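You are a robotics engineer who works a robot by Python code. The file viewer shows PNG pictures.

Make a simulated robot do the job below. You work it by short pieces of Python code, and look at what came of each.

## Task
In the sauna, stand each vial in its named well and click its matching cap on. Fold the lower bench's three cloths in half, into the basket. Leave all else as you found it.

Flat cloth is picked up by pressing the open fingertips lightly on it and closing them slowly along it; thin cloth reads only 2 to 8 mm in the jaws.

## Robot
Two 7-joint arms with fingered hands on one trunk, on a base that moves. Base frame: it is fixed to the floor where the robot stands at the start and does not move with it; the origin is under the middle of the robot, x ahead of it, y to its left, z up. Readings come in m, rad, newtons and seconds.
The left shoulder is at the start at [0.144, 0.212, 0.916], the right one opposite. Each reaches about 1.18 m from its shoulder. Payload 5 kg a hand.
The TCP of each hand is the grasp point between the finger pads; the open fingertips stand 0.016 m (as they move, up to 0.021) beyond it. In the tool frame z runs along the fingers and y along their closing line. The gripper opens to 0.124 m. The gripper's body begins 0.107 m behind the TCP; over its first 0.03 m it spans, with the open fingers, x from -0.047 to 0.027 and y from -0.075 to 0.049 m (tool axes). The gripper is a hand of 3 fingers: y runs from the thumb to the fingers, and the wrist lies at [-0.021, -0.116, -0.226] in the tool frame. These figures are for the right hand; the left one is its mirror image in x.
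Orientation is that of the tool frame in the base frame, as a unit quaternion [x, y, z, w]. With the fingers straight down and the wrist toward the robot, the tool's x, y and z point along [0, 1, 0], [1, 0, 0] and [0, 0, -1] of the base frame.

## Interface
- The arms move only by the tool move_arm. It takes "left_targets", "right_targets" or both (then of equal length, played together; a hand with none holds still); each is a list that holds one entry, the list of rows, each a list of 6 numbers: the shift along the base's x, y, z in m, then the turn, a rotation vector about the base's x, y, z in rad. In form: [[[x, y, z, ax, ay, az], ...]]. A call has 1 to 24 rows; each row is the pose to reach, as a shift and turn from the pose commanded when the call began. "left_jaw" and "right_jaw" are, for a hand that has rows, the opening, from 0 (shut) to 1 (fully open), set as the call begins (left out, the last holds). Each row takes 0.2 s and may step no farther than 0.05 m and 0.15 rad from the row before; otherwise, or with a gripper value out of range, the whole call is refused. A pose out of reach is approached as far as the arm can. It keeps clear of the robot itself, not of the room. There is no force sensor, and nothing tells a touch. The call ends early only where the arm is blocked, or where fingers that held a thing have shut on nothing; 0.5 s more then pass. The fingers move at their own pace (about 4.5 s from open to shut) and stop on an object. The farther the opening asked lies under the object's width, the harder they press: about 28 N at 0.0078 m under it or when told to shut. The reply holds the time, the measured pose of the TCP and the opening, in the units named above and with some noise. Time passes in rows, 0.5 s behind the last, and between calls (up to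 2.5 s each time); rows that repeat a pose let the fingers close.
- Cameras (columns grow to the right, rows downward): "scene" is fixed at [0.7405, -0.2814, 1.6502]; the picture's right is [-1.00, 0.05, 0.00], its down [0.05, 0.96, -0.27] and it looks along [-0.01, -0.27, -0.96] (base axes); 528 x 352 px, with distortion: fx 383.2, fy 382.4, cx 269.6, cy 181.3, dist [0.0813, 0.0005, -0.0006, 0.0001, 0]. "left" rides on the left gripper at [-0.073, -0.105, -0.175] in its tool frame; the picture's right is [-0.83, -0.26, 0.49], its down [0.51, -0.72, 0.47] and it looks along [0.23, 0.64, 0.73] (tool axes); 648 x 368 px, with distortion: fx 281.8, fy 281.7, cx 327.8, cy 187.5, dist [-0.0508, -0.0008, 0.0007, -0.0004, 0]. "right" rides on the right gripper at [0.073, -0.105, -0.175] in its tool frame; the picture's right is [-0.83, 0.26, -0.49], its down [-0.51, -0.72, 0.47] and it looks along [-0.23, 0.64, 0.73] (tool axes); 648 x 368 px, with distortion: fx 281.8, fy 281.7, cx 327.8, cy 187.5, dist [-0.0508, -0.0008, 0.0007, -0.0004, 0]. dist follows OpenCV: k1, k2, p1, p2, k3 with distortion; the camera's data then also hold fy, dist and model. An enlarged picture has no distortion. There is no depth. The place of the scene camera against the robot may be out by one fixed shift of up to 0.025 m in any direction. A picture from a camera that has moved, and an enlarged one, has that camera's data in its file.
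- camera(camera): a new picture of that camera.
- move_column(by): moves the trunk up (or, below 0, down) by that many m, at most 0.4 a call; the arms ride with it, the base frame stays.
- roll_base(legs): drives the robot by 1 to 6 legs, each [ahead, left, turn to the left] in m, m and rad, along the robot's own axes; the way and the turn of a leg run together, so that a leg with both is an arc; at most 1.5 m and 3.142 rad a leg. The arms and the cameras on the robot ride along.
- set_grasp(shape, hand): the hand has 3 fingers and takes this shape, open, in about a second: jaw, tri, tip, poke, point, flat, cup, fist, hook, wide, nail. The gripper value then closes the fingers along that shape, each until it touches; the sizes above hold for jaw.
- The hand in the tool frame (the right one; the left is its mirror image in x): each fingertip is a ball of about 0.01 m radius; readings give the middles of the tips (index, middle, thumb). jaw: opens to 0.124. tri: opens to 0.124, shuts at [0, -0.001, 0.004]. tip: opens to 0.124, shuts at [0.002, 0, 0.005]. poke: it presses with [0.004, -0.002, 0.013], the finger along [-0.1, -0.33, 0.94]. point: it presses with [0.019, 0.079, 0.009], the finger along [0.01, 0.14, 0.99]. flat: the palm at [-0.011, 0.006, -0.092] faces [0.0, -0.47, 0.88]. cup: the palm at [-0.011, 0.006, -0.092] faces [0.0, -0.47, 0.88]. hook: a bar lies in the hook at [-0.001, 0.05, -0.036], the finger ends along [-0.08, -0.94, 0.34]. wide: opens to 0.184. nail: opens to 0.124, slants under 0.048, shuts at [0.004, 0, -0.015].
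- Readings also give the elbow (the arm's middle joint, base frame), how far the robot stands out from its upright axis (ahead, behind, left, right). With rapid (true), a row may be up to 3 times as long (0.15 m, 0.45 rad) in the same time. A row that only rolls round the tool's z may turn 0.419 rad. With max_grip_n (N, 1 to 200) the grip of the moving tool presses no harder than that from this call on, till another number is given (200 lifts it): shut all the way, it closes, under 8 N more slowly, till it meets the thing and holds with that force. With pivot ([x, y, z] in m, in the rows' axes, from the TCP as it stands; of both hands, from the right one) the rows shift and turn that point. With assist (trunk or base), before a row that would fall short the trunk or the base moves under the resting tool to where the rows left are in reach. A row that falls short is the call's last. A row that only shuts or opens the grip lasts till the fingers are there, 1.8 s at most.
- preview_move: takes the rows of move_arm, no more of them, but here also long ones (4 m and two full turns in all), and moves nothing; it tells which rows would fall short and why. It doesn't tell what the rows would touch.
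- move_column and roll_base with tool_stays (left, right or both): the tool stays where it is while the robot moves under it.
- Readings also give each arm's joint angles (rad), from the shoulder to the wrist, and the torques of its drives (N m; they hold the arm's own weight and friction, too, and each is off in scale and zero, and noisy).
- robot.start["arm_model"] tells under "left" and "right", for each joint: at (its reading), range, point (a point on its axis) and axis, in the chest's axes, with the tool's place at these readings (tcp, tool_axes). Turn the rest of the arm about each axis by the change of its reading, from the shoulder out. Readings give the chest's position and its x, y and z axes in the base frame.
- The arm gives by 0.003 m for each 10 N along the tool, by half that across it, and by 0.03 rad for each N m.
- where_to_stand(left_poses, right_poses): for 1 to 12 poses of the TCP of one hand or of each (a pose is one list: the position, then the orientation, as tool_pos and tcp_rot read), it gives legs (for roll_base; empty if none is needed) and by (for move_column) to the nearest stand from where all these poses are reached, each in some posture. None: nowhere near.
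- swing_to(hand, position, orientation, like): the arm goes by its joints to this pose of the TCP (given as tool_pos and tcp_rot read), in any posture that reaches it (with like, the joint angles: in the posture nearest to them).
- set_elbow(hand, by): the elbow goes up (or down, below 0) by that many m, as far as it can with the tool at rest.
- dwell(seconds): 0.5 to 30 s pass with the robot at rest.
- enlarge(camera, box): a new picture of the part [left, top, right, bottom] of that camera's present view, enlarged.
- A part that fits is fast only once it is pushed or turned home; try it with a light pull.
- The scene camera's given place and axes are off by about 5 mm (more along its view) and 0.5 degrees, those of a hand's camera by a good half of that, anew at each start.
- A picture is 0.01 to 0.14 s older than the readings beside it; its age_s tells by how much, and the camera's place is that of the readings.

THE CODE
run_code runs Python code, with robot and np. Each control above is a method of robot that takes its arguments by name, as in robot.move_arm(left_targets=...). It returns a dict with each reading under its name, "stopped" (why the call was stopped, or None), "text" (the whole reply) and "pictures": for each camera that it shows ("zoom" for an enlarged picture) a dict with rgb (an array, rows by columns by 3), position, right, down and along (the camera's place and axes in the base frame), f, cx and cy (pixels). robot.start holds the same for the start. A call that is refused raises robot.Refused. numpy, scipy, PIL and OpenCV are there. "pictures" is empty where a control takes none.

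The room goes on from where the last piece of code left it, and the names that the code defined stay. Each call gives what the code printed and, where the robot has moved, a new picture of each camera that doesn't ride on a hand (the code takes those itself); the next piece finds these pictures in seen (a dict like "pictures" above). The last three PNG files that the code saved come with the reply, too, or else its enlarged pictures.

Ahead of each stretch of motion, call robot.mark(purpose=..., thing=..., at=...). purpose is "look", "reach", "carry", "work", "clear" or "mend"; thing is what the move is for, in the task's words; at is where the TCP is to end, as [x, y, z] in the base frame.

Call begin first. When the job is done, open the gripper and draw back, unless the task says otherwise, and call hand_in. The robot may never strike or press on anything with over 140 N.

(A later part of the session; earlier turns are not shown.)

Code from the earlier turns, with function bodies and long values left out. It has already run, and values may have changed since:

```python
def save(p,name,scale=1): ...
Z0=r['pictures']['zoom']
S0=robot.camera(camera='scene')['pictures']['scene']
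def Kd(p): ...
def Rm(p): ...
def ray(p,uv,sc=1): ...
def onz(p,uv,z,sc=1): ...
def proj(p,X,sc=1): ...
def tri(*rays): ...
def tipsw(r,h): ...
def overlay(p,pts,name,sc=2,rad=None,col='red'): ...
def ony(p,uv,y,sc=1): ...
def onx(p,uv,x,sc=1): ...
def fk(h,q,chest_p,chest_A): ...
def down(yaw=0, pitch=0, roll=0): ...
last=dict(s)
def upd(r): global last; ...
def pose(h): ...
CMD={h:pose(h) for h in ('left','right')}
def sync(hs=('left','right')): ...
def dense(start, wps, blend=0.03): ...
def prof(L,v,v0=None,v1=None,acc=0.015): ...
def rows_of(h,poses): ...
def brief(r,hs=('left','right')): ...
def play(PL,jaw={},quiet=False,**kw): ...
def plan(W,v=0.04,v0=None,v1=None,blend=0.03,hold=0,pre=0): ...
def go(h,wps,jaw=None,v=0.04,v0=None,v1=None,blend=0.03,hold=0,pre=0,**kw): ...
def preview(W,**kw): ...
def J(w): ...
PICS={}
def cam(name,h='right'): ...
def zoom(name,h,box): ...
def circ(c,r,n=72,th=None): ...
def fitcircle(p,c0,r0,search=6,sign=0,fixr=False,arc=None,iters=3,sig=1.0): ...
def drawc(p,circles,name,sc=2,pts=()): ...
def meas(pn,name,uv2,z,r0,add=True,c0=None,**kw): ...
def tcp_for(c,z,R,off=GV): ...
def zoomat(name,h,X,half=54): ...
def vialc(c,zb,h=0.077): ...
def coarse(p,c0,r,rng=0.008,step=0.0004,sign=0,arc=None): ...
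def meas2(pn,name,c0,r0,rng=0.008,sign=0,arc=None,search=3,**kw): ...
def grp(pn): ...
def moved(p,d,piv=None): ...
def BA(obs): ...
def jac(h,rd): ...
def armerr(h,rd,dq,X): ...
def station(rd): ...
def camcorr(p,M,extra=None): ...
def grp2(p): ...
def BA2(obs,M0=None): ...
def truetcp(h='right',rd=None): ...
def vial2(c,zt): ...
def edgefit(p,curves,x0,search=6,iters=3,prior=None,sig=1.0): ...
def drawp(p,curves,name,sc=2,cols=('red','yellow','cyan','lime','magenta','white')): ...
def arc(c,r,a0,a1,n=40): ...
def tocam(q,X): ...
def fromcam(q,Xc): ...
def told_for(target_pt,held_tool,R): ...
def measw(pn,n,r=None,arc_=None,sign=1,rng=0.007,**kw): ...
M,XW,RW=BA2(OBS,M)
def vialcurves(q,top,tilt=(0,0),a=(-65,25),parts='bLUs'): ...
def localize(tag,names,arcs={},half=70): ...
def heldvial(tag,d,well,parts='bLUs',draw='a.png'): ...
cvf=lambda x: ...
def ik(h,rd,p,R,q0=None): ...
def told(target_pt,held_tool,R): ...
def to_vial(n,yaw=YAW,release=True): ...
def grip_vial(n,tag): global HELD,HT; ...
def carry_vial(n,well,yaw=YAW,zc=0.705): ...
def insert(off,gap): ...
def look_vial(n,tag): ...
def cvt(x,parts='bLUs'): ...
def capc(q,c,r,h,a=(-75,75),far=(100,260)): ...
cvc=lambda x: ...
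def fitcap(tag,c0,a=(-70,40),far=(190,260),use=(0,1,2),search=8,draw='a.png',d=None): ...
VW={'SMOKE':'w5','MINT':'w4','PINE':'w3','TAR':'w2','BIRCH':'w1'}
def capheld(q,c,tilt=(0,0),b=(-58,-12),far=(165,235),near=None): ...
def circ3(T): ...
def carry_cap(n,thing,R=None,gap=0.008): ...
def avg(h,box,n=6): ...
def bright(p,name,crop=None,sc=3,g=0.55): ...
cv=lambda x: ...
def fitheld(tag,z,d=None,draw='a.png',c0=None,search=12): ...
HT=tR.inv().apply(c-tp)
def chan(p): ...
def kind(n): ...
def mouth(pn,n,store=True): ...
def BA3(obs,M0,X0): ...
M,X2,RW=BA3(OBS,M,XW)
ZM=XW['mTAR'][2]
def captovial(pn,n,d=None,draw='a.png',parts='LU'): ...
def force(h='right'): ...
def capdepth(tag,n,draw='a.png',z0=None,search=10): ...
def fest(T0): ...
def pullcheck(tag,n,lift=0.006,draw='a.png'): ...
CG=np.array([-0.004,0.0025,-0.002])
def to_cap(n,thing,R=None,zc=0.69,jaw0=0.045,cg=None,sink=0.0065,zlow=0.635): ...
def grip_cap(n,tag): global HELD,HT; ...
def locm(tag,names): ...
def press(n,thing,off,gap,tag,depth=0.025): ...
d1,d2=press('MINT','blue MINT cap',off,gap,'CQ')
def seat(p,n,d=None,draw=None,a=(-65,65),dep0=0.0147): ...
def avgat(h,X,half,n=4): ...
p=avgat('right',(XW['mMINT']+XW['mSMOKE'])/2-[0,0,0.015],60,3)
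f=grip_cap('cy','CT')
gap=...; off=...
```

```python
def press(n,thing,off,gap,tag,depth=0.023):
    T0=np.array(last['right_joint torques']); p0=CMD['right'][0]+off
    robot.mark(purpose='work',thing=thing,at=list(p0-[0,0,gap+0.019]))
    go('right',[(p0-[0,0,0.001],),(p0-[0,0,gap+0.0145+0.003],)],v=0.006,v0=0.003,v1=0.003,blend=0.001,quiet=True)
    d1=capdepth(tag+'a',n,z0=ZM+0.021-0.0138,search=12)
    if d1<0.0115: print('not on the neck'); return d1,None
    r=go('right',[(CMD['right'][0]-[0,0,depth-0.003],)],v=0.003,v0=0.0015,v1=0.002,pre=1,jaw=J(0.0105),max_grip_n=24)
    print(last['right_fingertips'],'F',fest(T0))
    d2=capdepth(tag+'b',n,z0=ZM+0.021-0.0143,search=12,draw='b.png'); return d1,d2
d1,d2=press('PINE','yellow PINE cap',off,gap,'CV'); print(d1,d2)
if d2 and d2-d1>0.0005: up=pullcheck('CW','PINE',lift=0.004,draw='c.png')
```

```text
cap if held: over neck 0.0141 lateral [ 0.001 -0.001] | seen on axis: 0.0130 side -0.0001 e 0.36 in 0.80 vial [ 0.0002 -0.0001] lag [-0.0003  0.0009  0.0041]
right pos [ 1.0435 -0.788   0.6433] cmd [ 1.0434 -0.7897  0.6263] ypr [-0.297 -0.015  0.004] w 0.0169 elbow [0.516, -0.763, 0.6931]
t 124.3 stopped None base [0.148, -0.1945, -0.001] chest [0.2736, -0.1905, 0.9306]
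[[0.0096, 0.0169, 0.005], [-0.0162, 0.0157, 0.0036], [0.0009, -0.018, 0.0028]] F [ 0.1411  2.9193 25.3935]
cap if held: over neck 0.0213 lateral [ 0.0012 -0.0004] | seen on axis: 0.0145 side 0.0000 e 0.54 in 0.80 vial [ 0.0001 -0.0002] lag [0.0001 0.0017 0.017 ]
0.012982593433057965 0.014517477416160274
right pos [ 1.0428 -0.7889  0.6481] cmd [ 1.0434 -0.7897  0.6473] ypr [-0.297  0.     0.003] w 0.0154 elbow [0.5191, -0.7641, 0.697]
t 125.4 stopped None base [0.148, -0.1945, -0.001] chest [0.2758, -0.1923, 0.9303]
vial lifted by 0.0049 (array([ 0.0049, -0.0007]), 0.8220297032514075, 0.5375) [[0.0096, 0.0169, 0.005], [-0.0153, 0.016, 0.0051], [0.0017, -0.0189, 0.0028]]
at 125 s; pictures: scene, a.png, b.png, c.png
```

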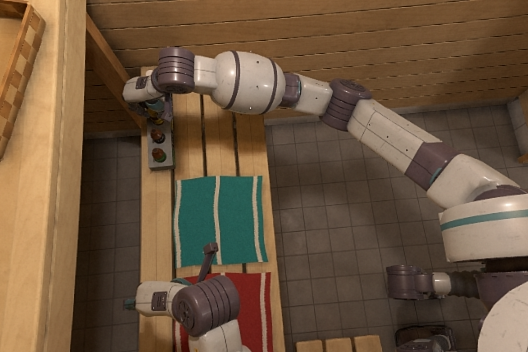

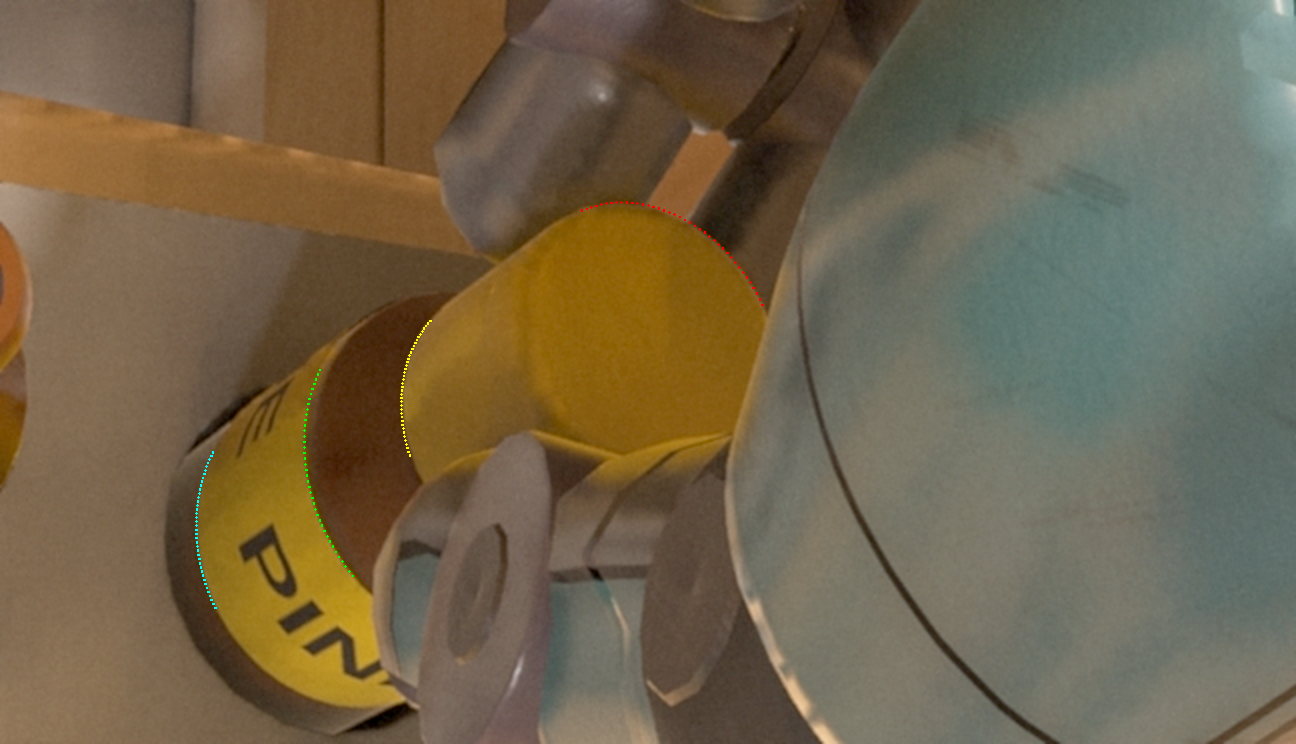

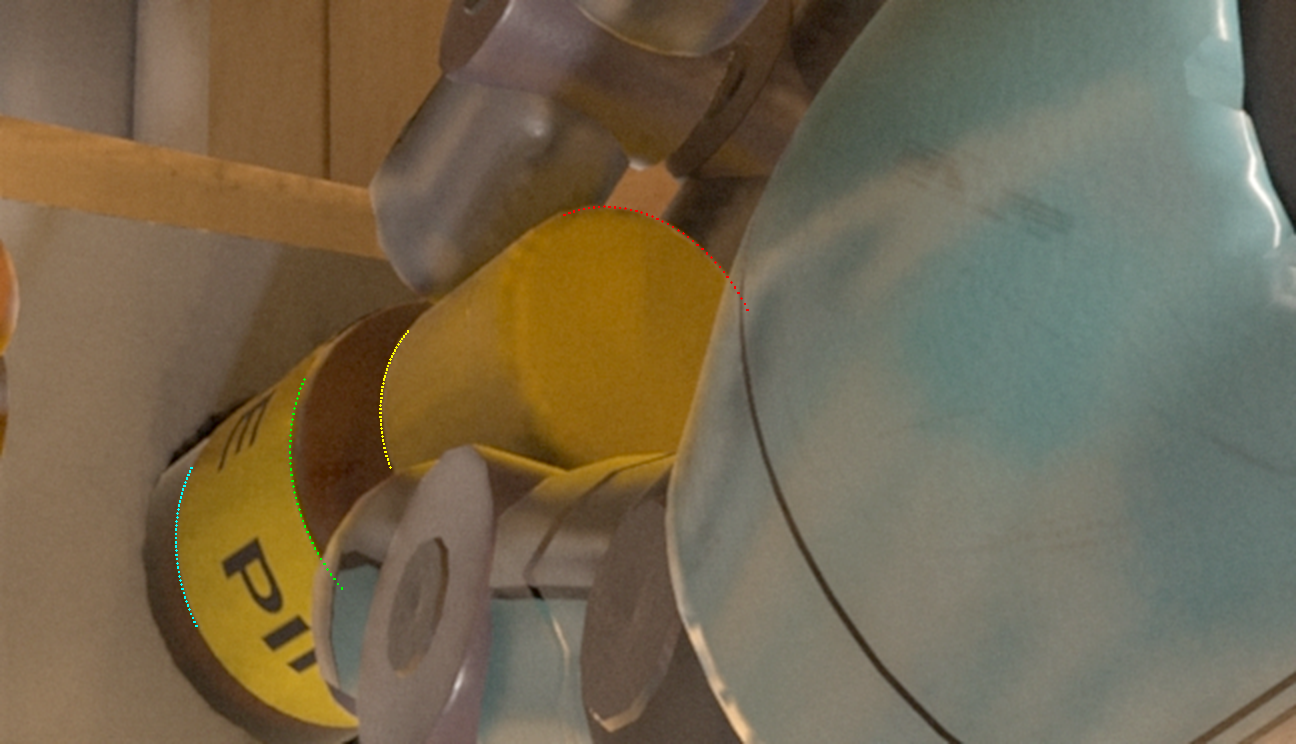

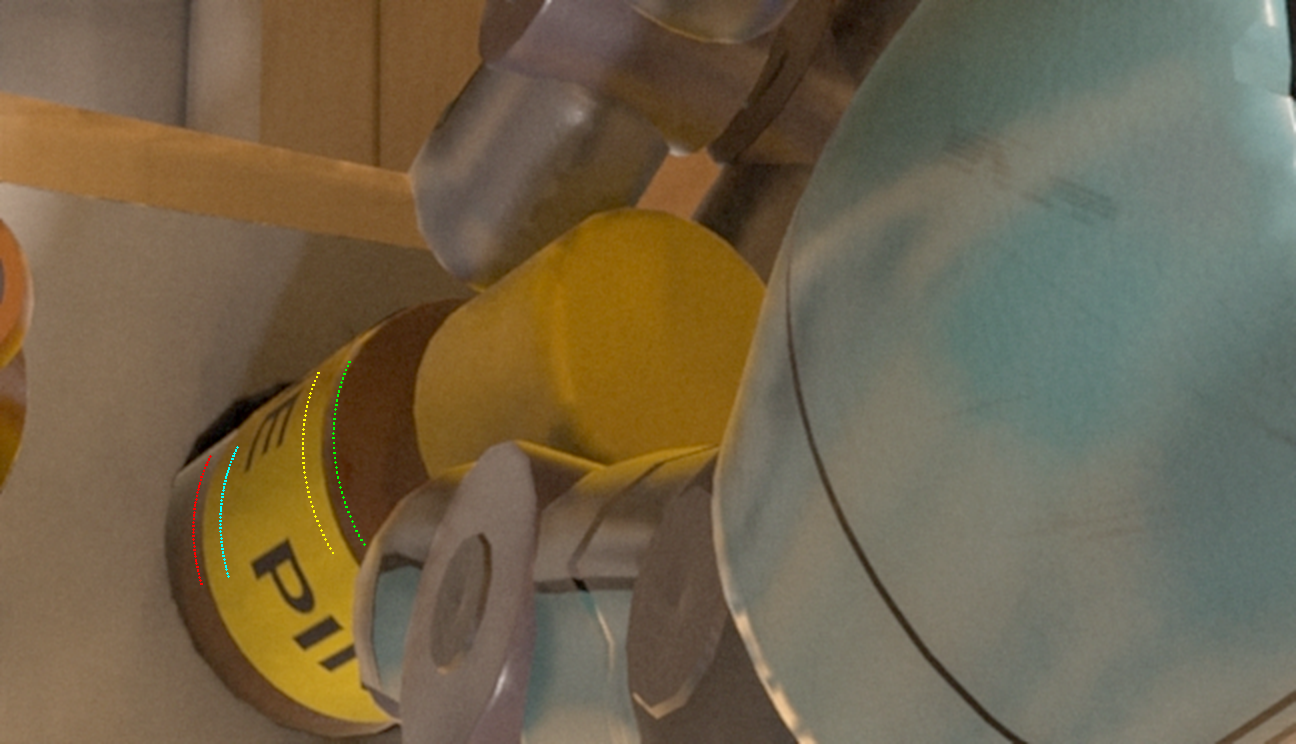

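```python
to_cap('ck','black TAR cap',sink=0.004)
c,q,f=fitcap('CX',XW['ck'])
p=avgat('right',(XW['mMINT']+XW['mPINE'])/2-[0,0,0.015],75,3)
seat(p,'MINT',dep0=0.0138); seat(p,'PINE',draw='c.png',dep0=0.0138)
p=avgat('scene',XW['mMINT'],50); seat(p,'SMOKE',dep0=0.0141); seat(p,'MINT',dep0=0.0141);seat(p,'PINE',dep0=0.0141,draw='b.png')
print(last['stands out'])
```

```text
right pos [ 0.8702 -0.8701  0.5762] cmd [ 0.8708 -0.871   0.5747] ypr [-0.301  0.002  0.004] w 0.0442 elbow [0.3323, -0.8149, 0.6723]
t 130.5 stopped None base [0.148, -0.1945, -0.001] chest [0.2757, -0.1923, 0.9304]
cap [ 0.8732 -0.8746  0.5816] in tool [-0.0037  0.0024 -0.0014] e 0.41 in 0.59
MINT vial-well [-0.001  -0.0002] (0.10 0.86) depth 0.0143 (0.20 1.00) rim 0.0143 top 0.0143
PINE vial-well [-0.0018  0.0003] (0.40 1.00) depth 0.0143 (0.10 0.55) rim 0.0143 top 0.0145
SMOKE vial-well [ 0.0012 -0.0005] (0.10 0.95) depth 0.0147 (0.20 1.00) rim 0.0146 top 0.0148
MINT vial-well [-0.001   0.0002] (0.45 0.70) depth 0.0146 (0.10 1.00) rim 0.0146 top 0.0145
PINE vial-well [-0.0023  0.0006] (0.70 0.54) depth 0.0144 (0.20 0.96) rim 0.0144 top 0.0145
[0.91, 0.3, 0.41, 0.75]
at 130 s; pictures: scene, a.png, c.png, b.png
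```

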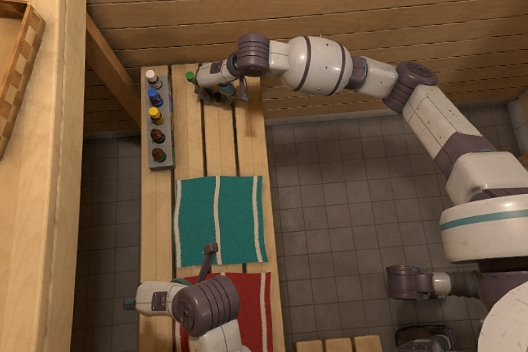

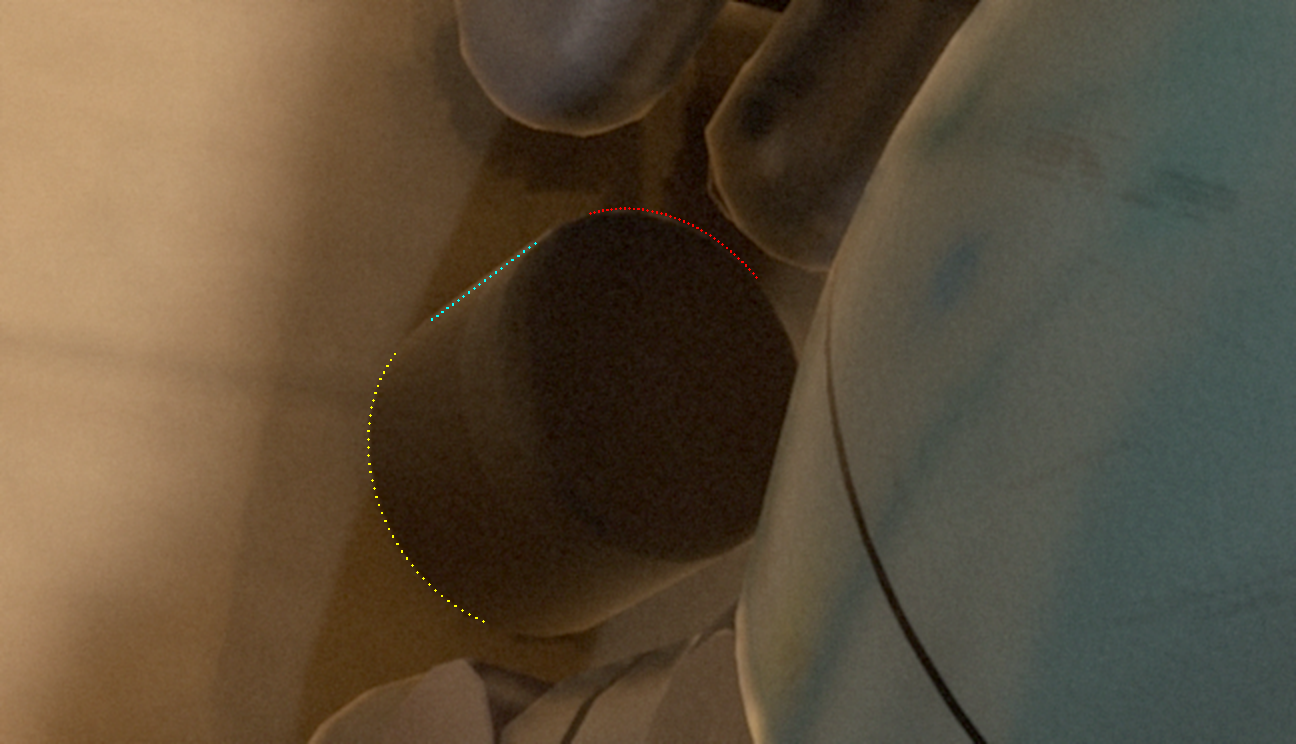

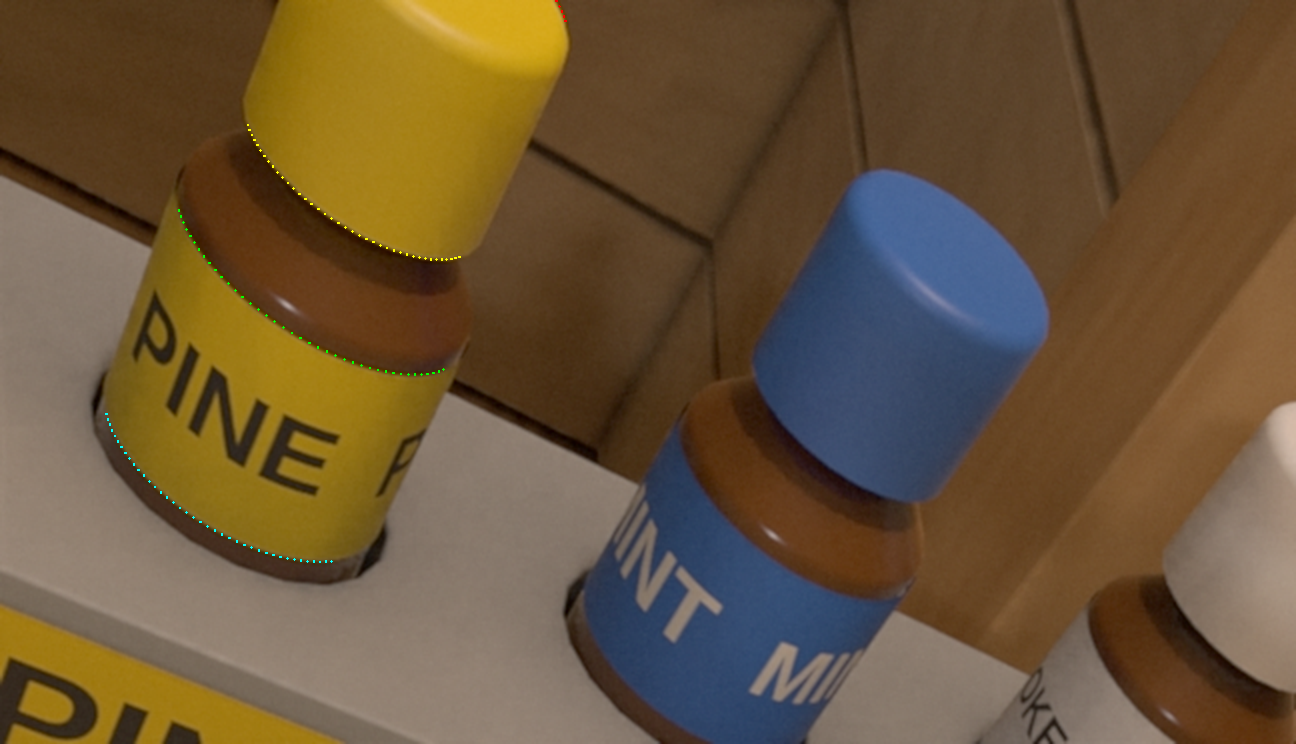

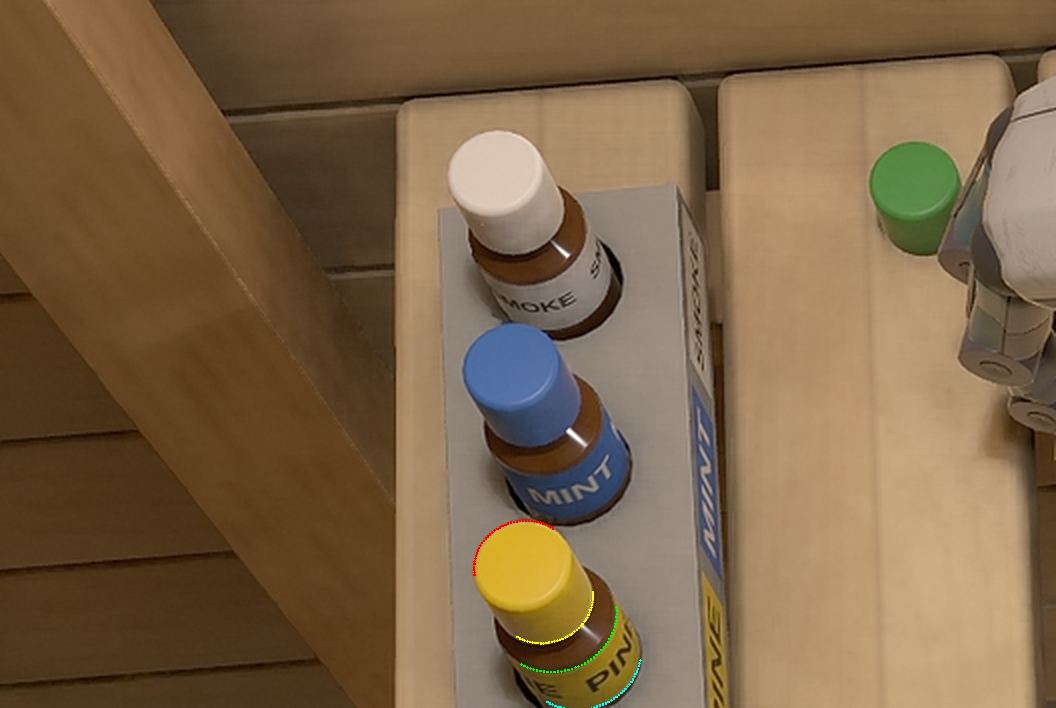

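```python
f=grip_cap('ck','CY')
if np.linalg.norm((HT-[-0.0043,0.0033,0])[:2])<0.002 and 0.014<last['right_width']<0.022:
    carry_cap('TAR','black TAR cap',gap=0.005); print(last['right_fingertips'])
    d=locm('CZ',['BIRCH']); zoomat('CZv','right',XW['mTAR'],70); off,gap=captovial('CZv','TAR',d)
```

```text
right pos [ 0.8698 -0.8697  0.5756] cmd [ 0.8708 -0.871   0.5747] ypr [-0.301  0.002  0.001] w 0.0209 elbow [0.3323, -0.8149, 0.6723]
t 131.7 stopped None base [0.148, -0.1945, -0.001] chest [0.2757, -0.1923, 0.9304]
[[0.0082, 0.0179, 0.0046], [-0.0152, 0.0192, 0.0043], [0.0006, -0.0182, 0.0035]] (array([-0.0044,  0.0017]), np.float64(0.0205370265265424))
held cap [ 0.874  -0.8757  0.5816] in tool [-0.0049  0.004  -0.002 ] e 0.39 in 0.81
right pos [ 1.0386 -0.7282  0.6696] cmd [ 1.039  -0.7291  0.6684] ypr [-0.297 -0.004  0.002] w 0.0196 elbow [0.527, -0.757, 0.695]
t 134.3 stopped None base [0.148, -0.1945, -0.001] chest [0.2757, -0.1923, 0.9304]
[[0.0082, 0.0195, 0.0054], [-0.0152, 0.0192, 0.0043], [0.0006, -0.0182, 0.0035]]
CZBIRCH BIRCH [ 1.0338 -0.676   0.6481] r 0.0052 e 0.25 in 0.82
loc [-0.0002  0.0003 -0.0002  0.0001  0.0001  0.    ]
cap pred [ 1.041  -0.7353  0.6741] fit [ 1.0414 -0.7347 -0.0849 -0.0711] e 0.21 in 0.97 | vial fit-model [0.0003 0.    ] e 0.30 in 0.97
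off [-0.001  -0.0003  0.    ] gap 0.0051
at 134 s; pictures: scene, b.png, a.png
```

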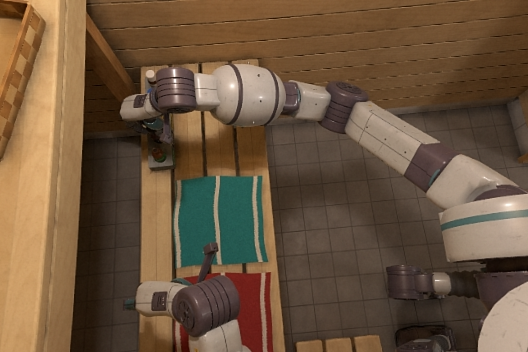

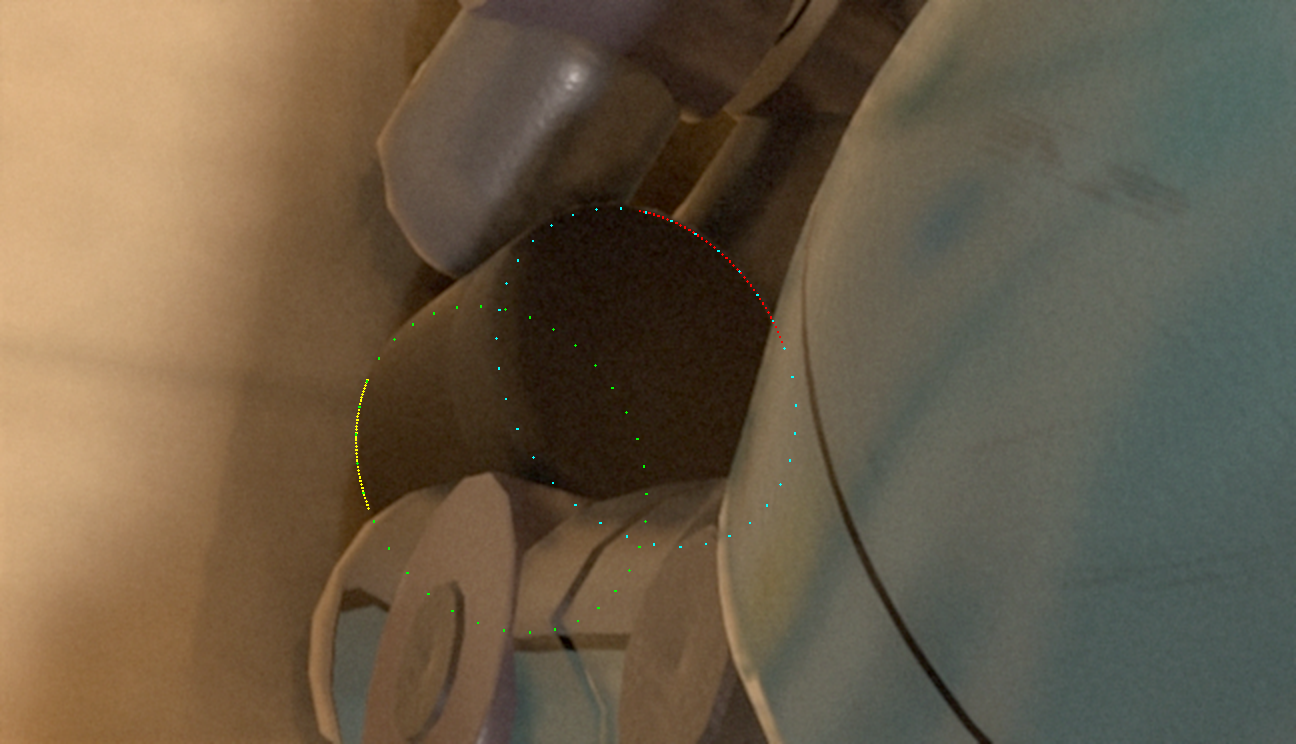

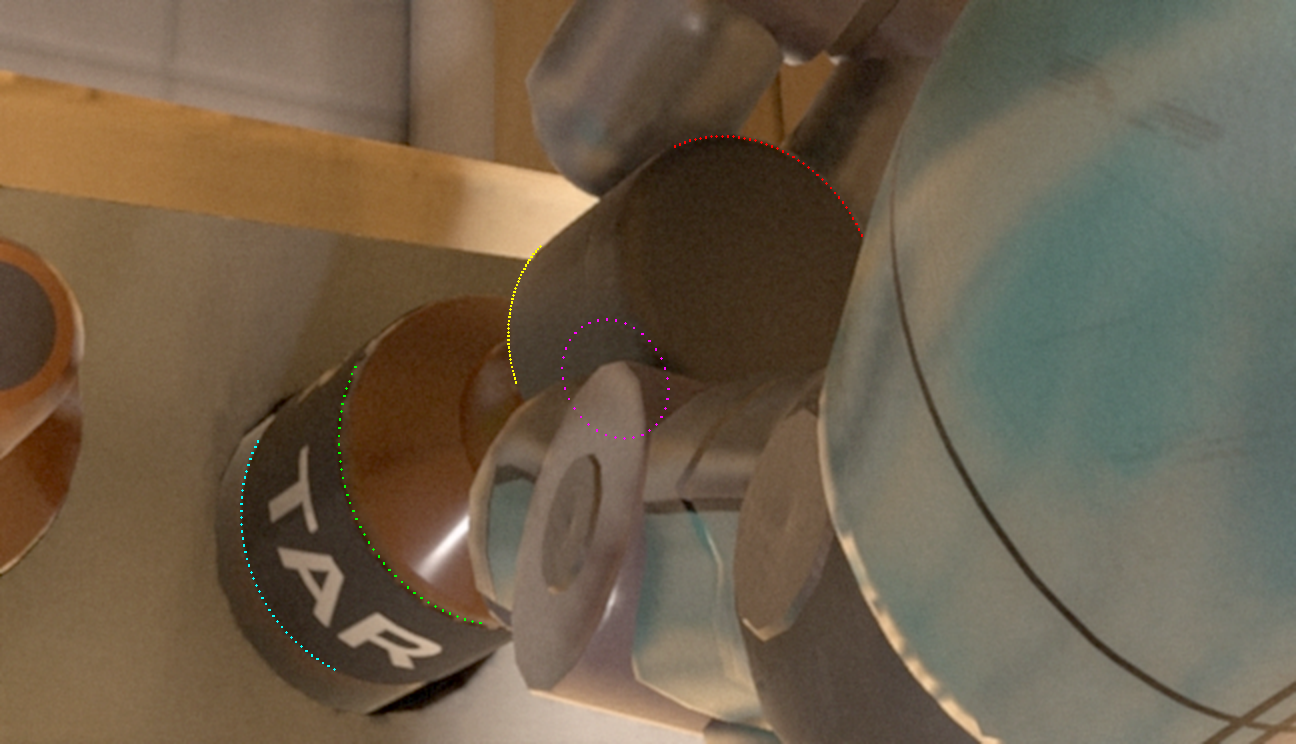

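```python
d1,d2=press('TAR','black TAR cap',np.array([-0.0005,-0.0005,0]),gap,'DA'); print(d1,d2)
if d2 and d2-d1>0.0004: up=pullcheck('DB','TAR',lift=0.005,draw='c.png')
```

```text
cap if held: over neck 0.0145 lateral [-0.0005 -0.0006] | seen on axis: 0.0146 side -0.0004 e 0.40 in 0.86 vial [ 0.0007 -0.0004] lag [-0.0005  0.0004  0.004 ]
right pos [ 1.0381 -0.7285  0.6426] cmd [ 1.0385 -0.7296  0.6258] ypr [-0.297 -0.018  0.001] w 0.0198 elbow [0.516, -0.7559, 0.6819]
t 137.8 stopped None base [0.148, -0.1945, -0.001] chest [0.2739, -0.1909, 0.9307]
[[0.0085, 0.0165, 0.0036], [-0.0152, 0.0178, 0.003], [0.0002, -0.0176, 0.0029]] F [ 0.5443  1.0077 24.1163]
cap if held: over neck 0.0216 lateral [-0.0003 -0.0004] | seen on axis: 0.0153 side -0.0002 e 0.48 in 0.71 vial [ 0.0004 -0.0007] lag [-0.0004  0.0011  0.0168]
0.014629348664138786 0.015282468666207527
right pos [ 1.0379 -0.7289  0.6485] cmd [ 1.0385 -0.7296  0.6476] ypr [-0.297 -0.004  0.002] w 0.0174 elbow [0.521, -0.756, 0.686]
t 138.9 stopped None base [0.148, -0.1945, -0.001] chest [0.2756, -0.1922, 0.9302]
vial lifted by 0.0085 (array([0.0085, 0.0005]), 0.750839474301751, 0.5875) [[0.0093, 0.0168, 0.0049], [-0.0156, 0.0191, 0.0037], [0.0002, -0.0176, 0.0029]]
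at 139 s; pictures: scene, a.png, b.png, c.png
```

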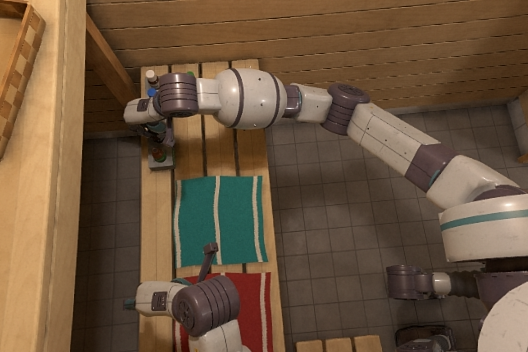

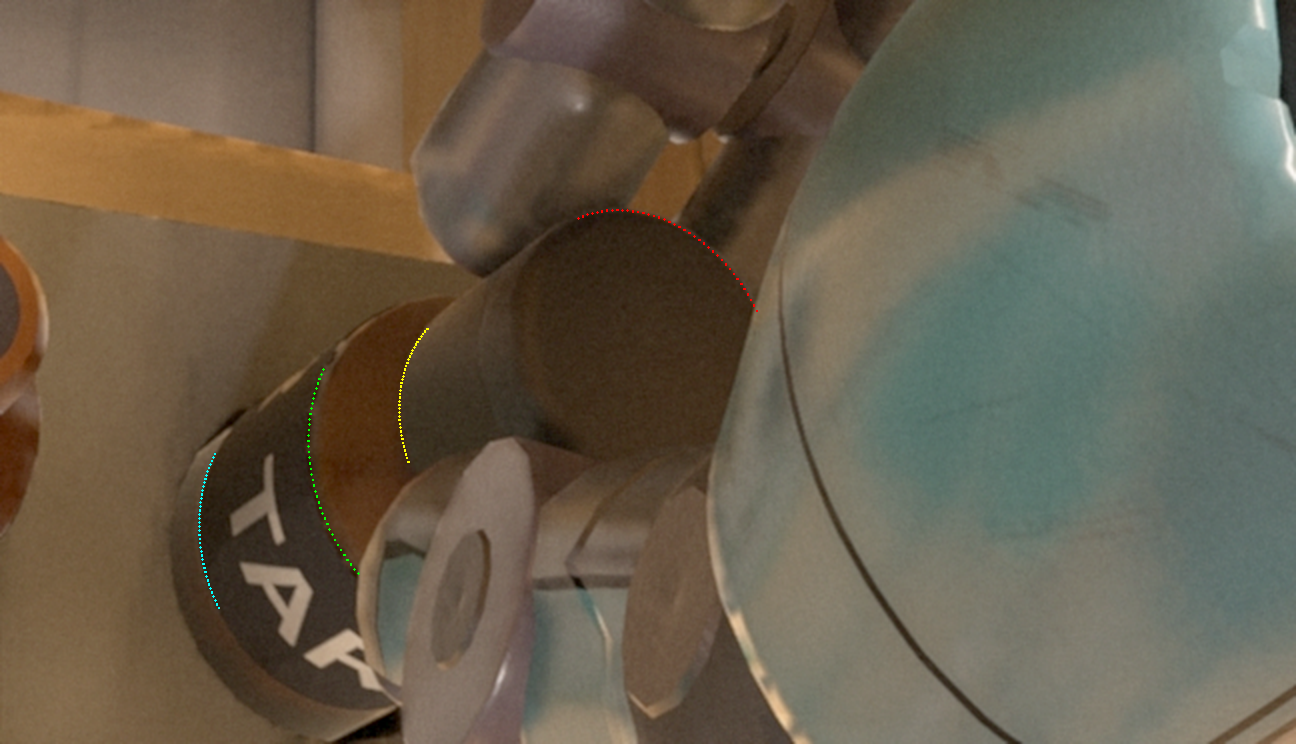

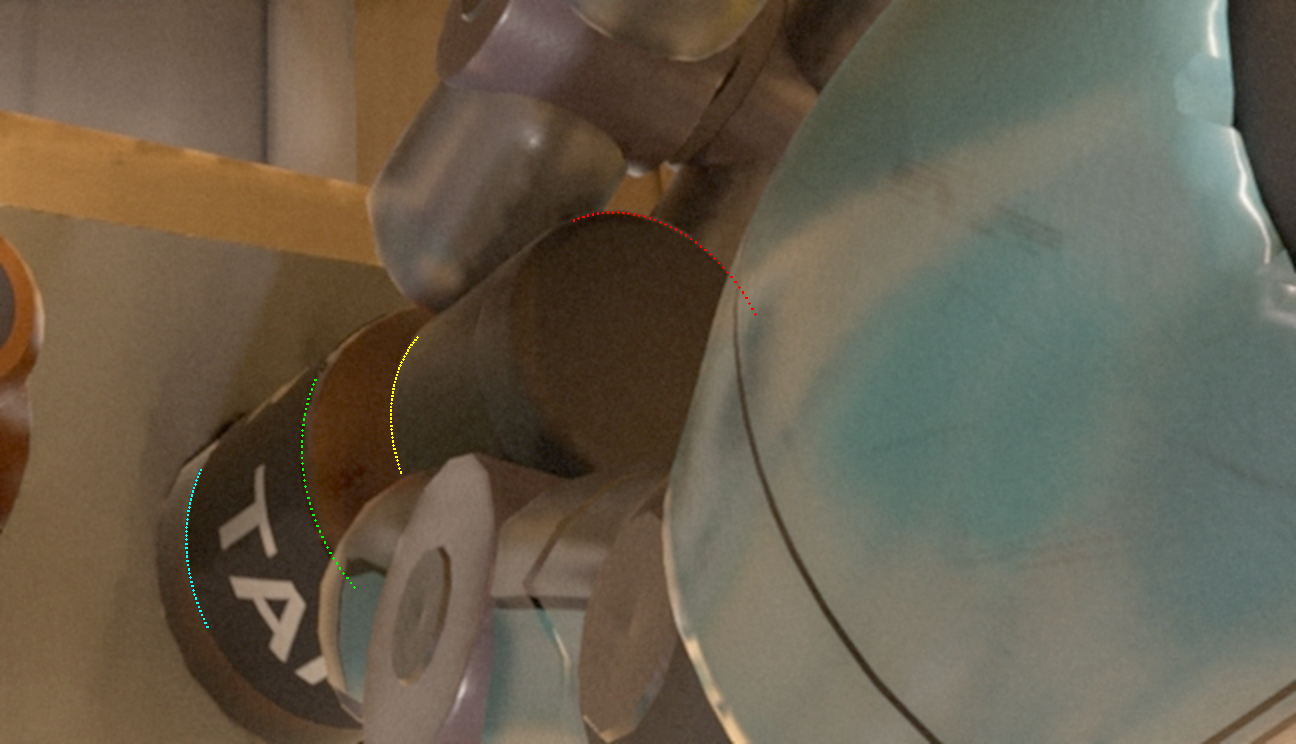

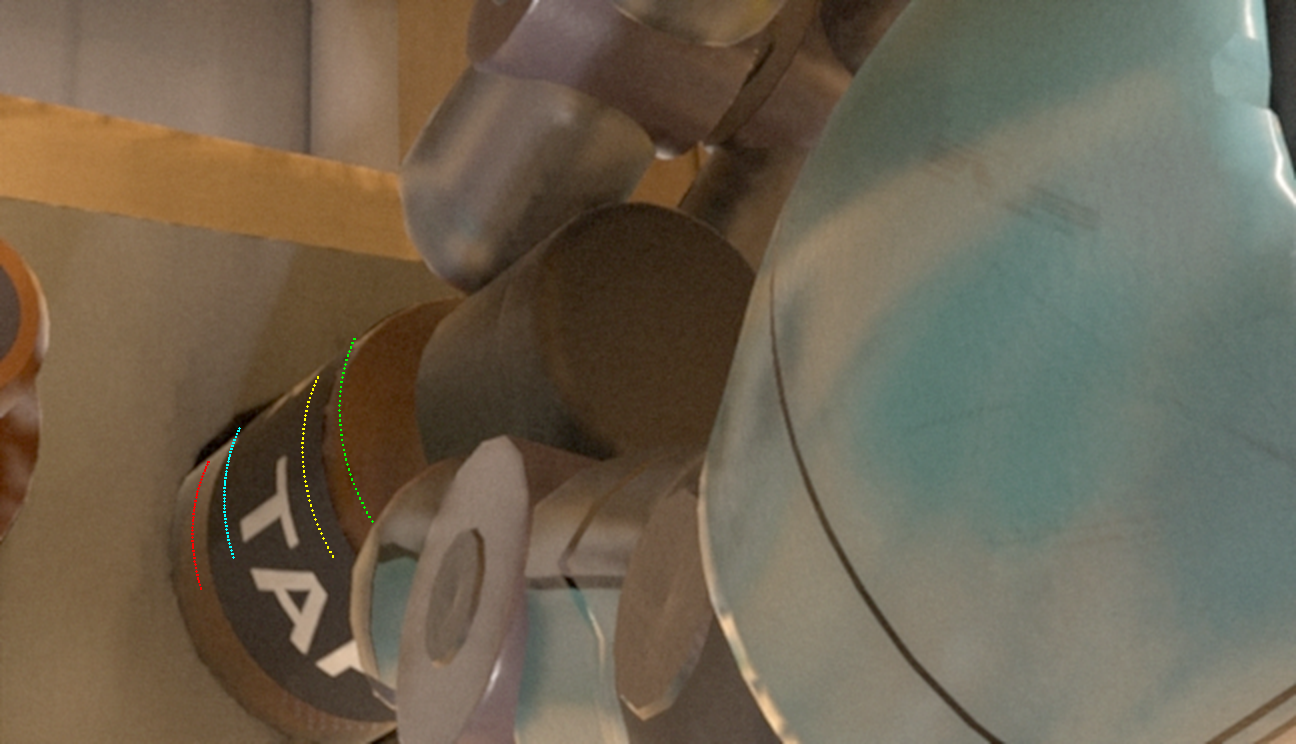

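```python
qs=camcorr(Z0,M); print('bench end',[onz(qs,uv,0.562,2) for uv in [(181,97),(420,77),(815,48)]])
qs=camcorr({**S0,'cam':'scene'},M); print('baseboard',[onz(qs,uv,0,3) for uv in [(800,378),(260,418)]])
RG=down(-0.2,0,-0.14)
g=told(XW['cg'],CG,RG)+[0.0008,-0.0007,-0.001]; print(g)
p0=CMD['right'][0]-[0,0,0.005]
go('right',[(p0,)],v=0.004,quiet=True)
robot.mark(purpose='clear',thing='capped vial',at=[p0[0],p0[1],0.69])
go('right',[(p0+[0,0,0.0005],)],jaw=J(0.043),hold=2,quiet=True)
robot.mark(purpose='reach',thing='green BIRCH cap',at=list(g))
r=go('right',[(np.r_[p0[:2],0.69],),(np.array([0.965,-0.80,0.69]),RG),(g+[-0.002,0.012,0.075],),(g+[0,0.002,0.035],)],blend=0.03)
print(last['stands out'])
save(cam('DC'),'a.png',2)
p=avgat('scene',XW['mTAR'],50); seat(p,'TAR',dep0=0.0141);seat(p,'PINE',dep0=0.0141,draw='b.png')
save(zoomat('tmp','scene',[0.95,-0.96,0.65],60),'c.png',2)
```

```text
bench end [array([ 1.1144, -0.9924,  0.562 ]), array([ 0.9756, -0.9989,  0.562 ]), array([ 0.745 , -1.0071,  0.562 ])]
baseboard [array([ 0.7247, -1.0289,  0.    ]), array([ 1.5385, -0.997 ,  0.    ])]
[ 0.9555 -0.9424  0.574 ]
right pos [ 0.9546 -0.9395  0.6095] cmd [ 0.9555 -0.9404  0.609 ] ypr [-0.2    0.002 -0.138] w 0.0431 elbow [0.4251, -0.82, 0.7201]
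t 144.1 stopped None base [0.148, -0.1945, -0.001] chest [0.2756, -0.1923, 0.9303]
[0.91, 0.3, 0.41, 0.79]
TAR vial-well [-0.002   0.0007] (0.53 0.60) depth 0.0139 (0.10 1.00) rim 0.0139 top 0.0139
PINE vial-well [-0.0021  0.0007] (0.41 0.69) depth 0.0144 (0.10 0.97) rim 0.0144 top 0.0145
at 144 s; pictures: scene, a.png, b.png, c.png
```

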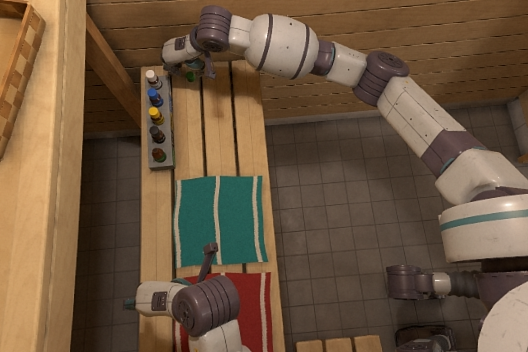

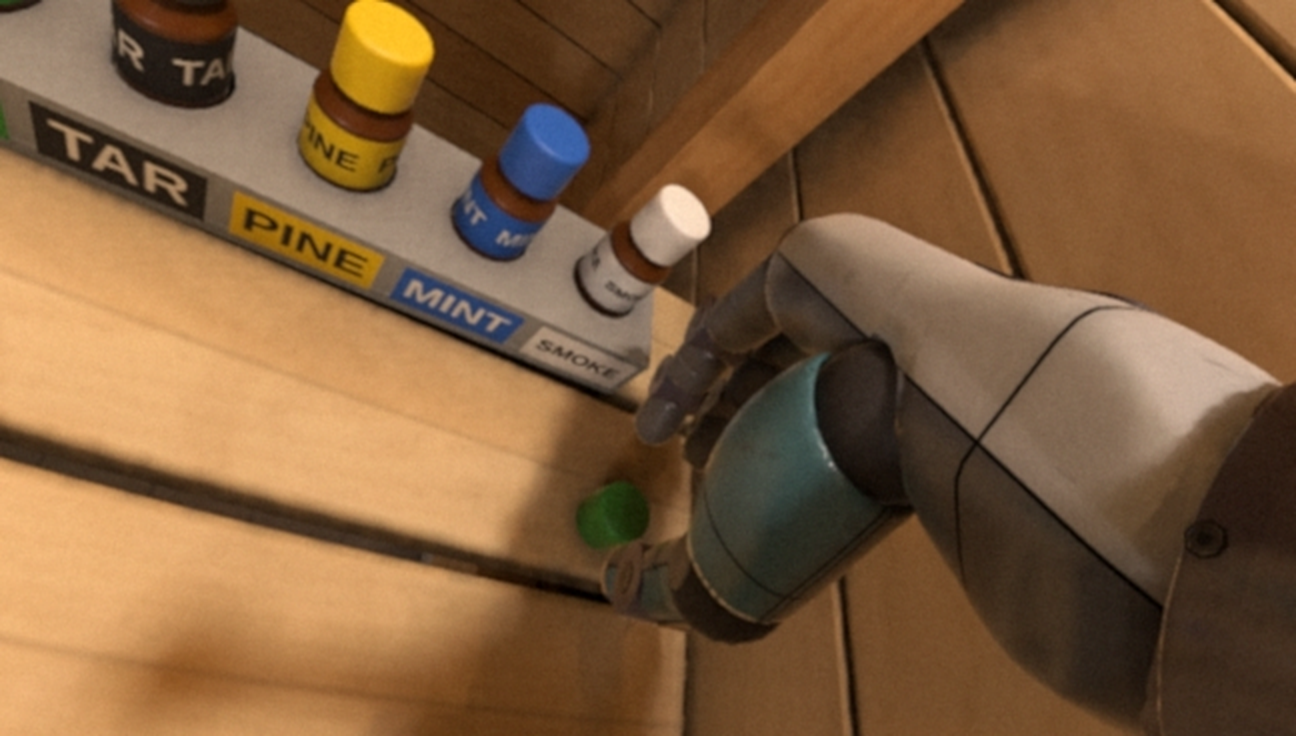

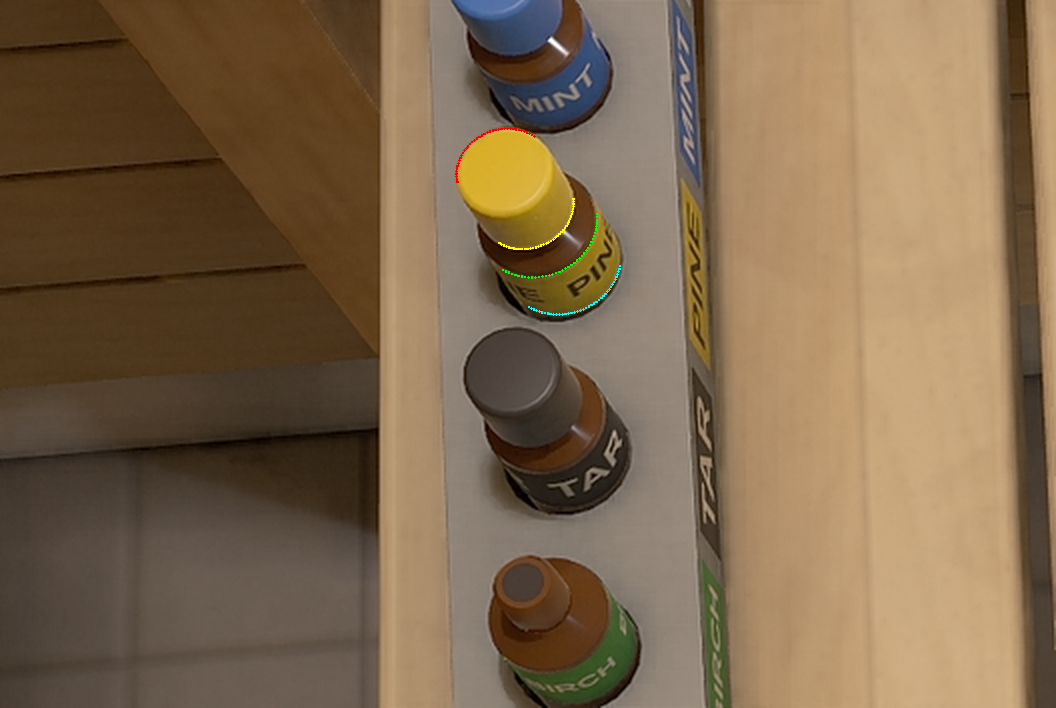

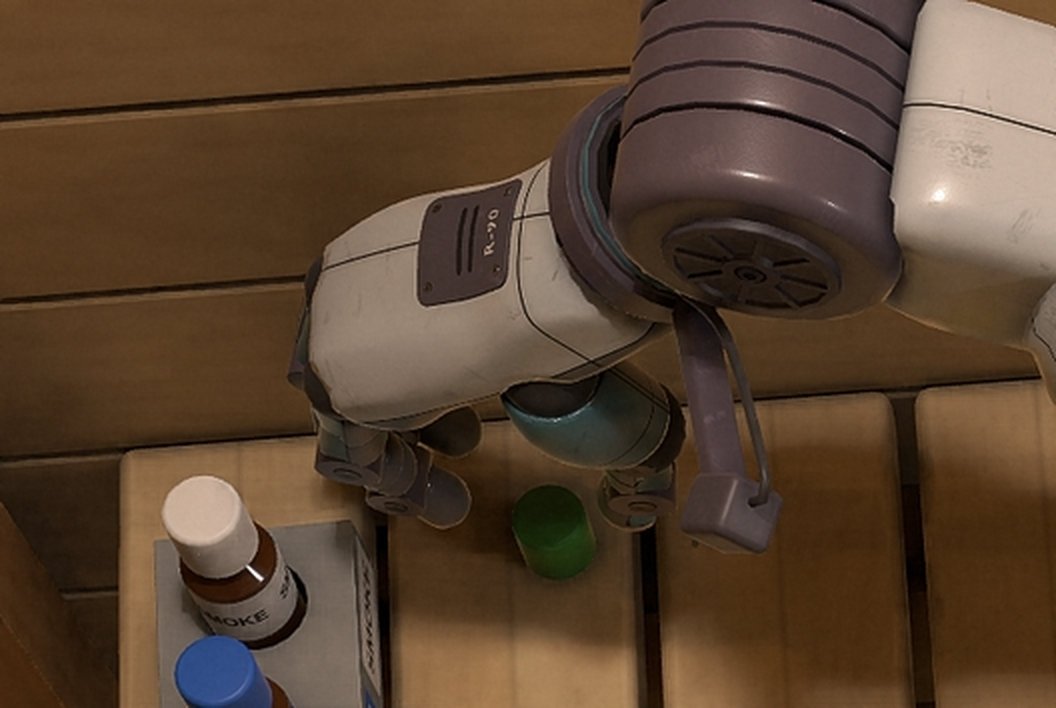

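```python
c,q,f=fitcap('DD',XW['cg'],a=(-70,10),far=(150,260))
dxy=(c-XW['cg'])*[1,1,0]
r=go('right',[(g+dxy*0.8,)],v=0.015,v1=0.005)
c,q,f=fitcap('DE',XW['cg'],draw='c.png')
tp,tR=truetcp(); v=tR.inv().apply(c-tp)
if np.linalg.norm((v-CG)[:2])<0.002:
    f=grip_cap('cg','DF')
```

```text
cap [ 0.9575 -0.9475  0.5816] in tool [-0.0011  0.0032  0.0324] e 0.69 in 0.69
right pos [ 0.9551 -0.9409  0.5771] cmd [ 0.9558 -0.9424  0.574 ] ypr [-0.201 -0.002 -0.136] w 0.0436 elbow [0.4202, -0.8158, 0.7082]
t 145.3 stopped None base [0.148, -0.1945, -0.001] chest [0.2752, -0.1918, 0.9304]
cap [ 0.9578 -0.9478  0.5816] in tool [-0.0047  0.0029  0.0003] e 0.50 in 0.74
right pos [ 0.9553 -0.9413  0.5768] cmd [ 0.9558 -0.9424  0.574 ] ypr [-0.201 -0.002 -0.136] w 0.022 elbow [0.4202, -0.8158, 0.7082]
t 146.6 stopped None base [0.148, -0.1945, -0.001] chest [0.2754, -0.192, 0.9303]
[[0.0071, 0.0199, 0.0046], [-0.0164, 0.0198, 0.0048], [-0.0004, -0.0172, 0.0026]] (array([-0.0046,  0.003 ]), np.float64(0.020581263612267416))
held cap [ 0.9603 -0.9497  0.5816] in tool [-0.0058  0.0055  0.0001] e 0.18 in 0.85
at 147 s; pictures: scene, a.png, c.png, b.png
```

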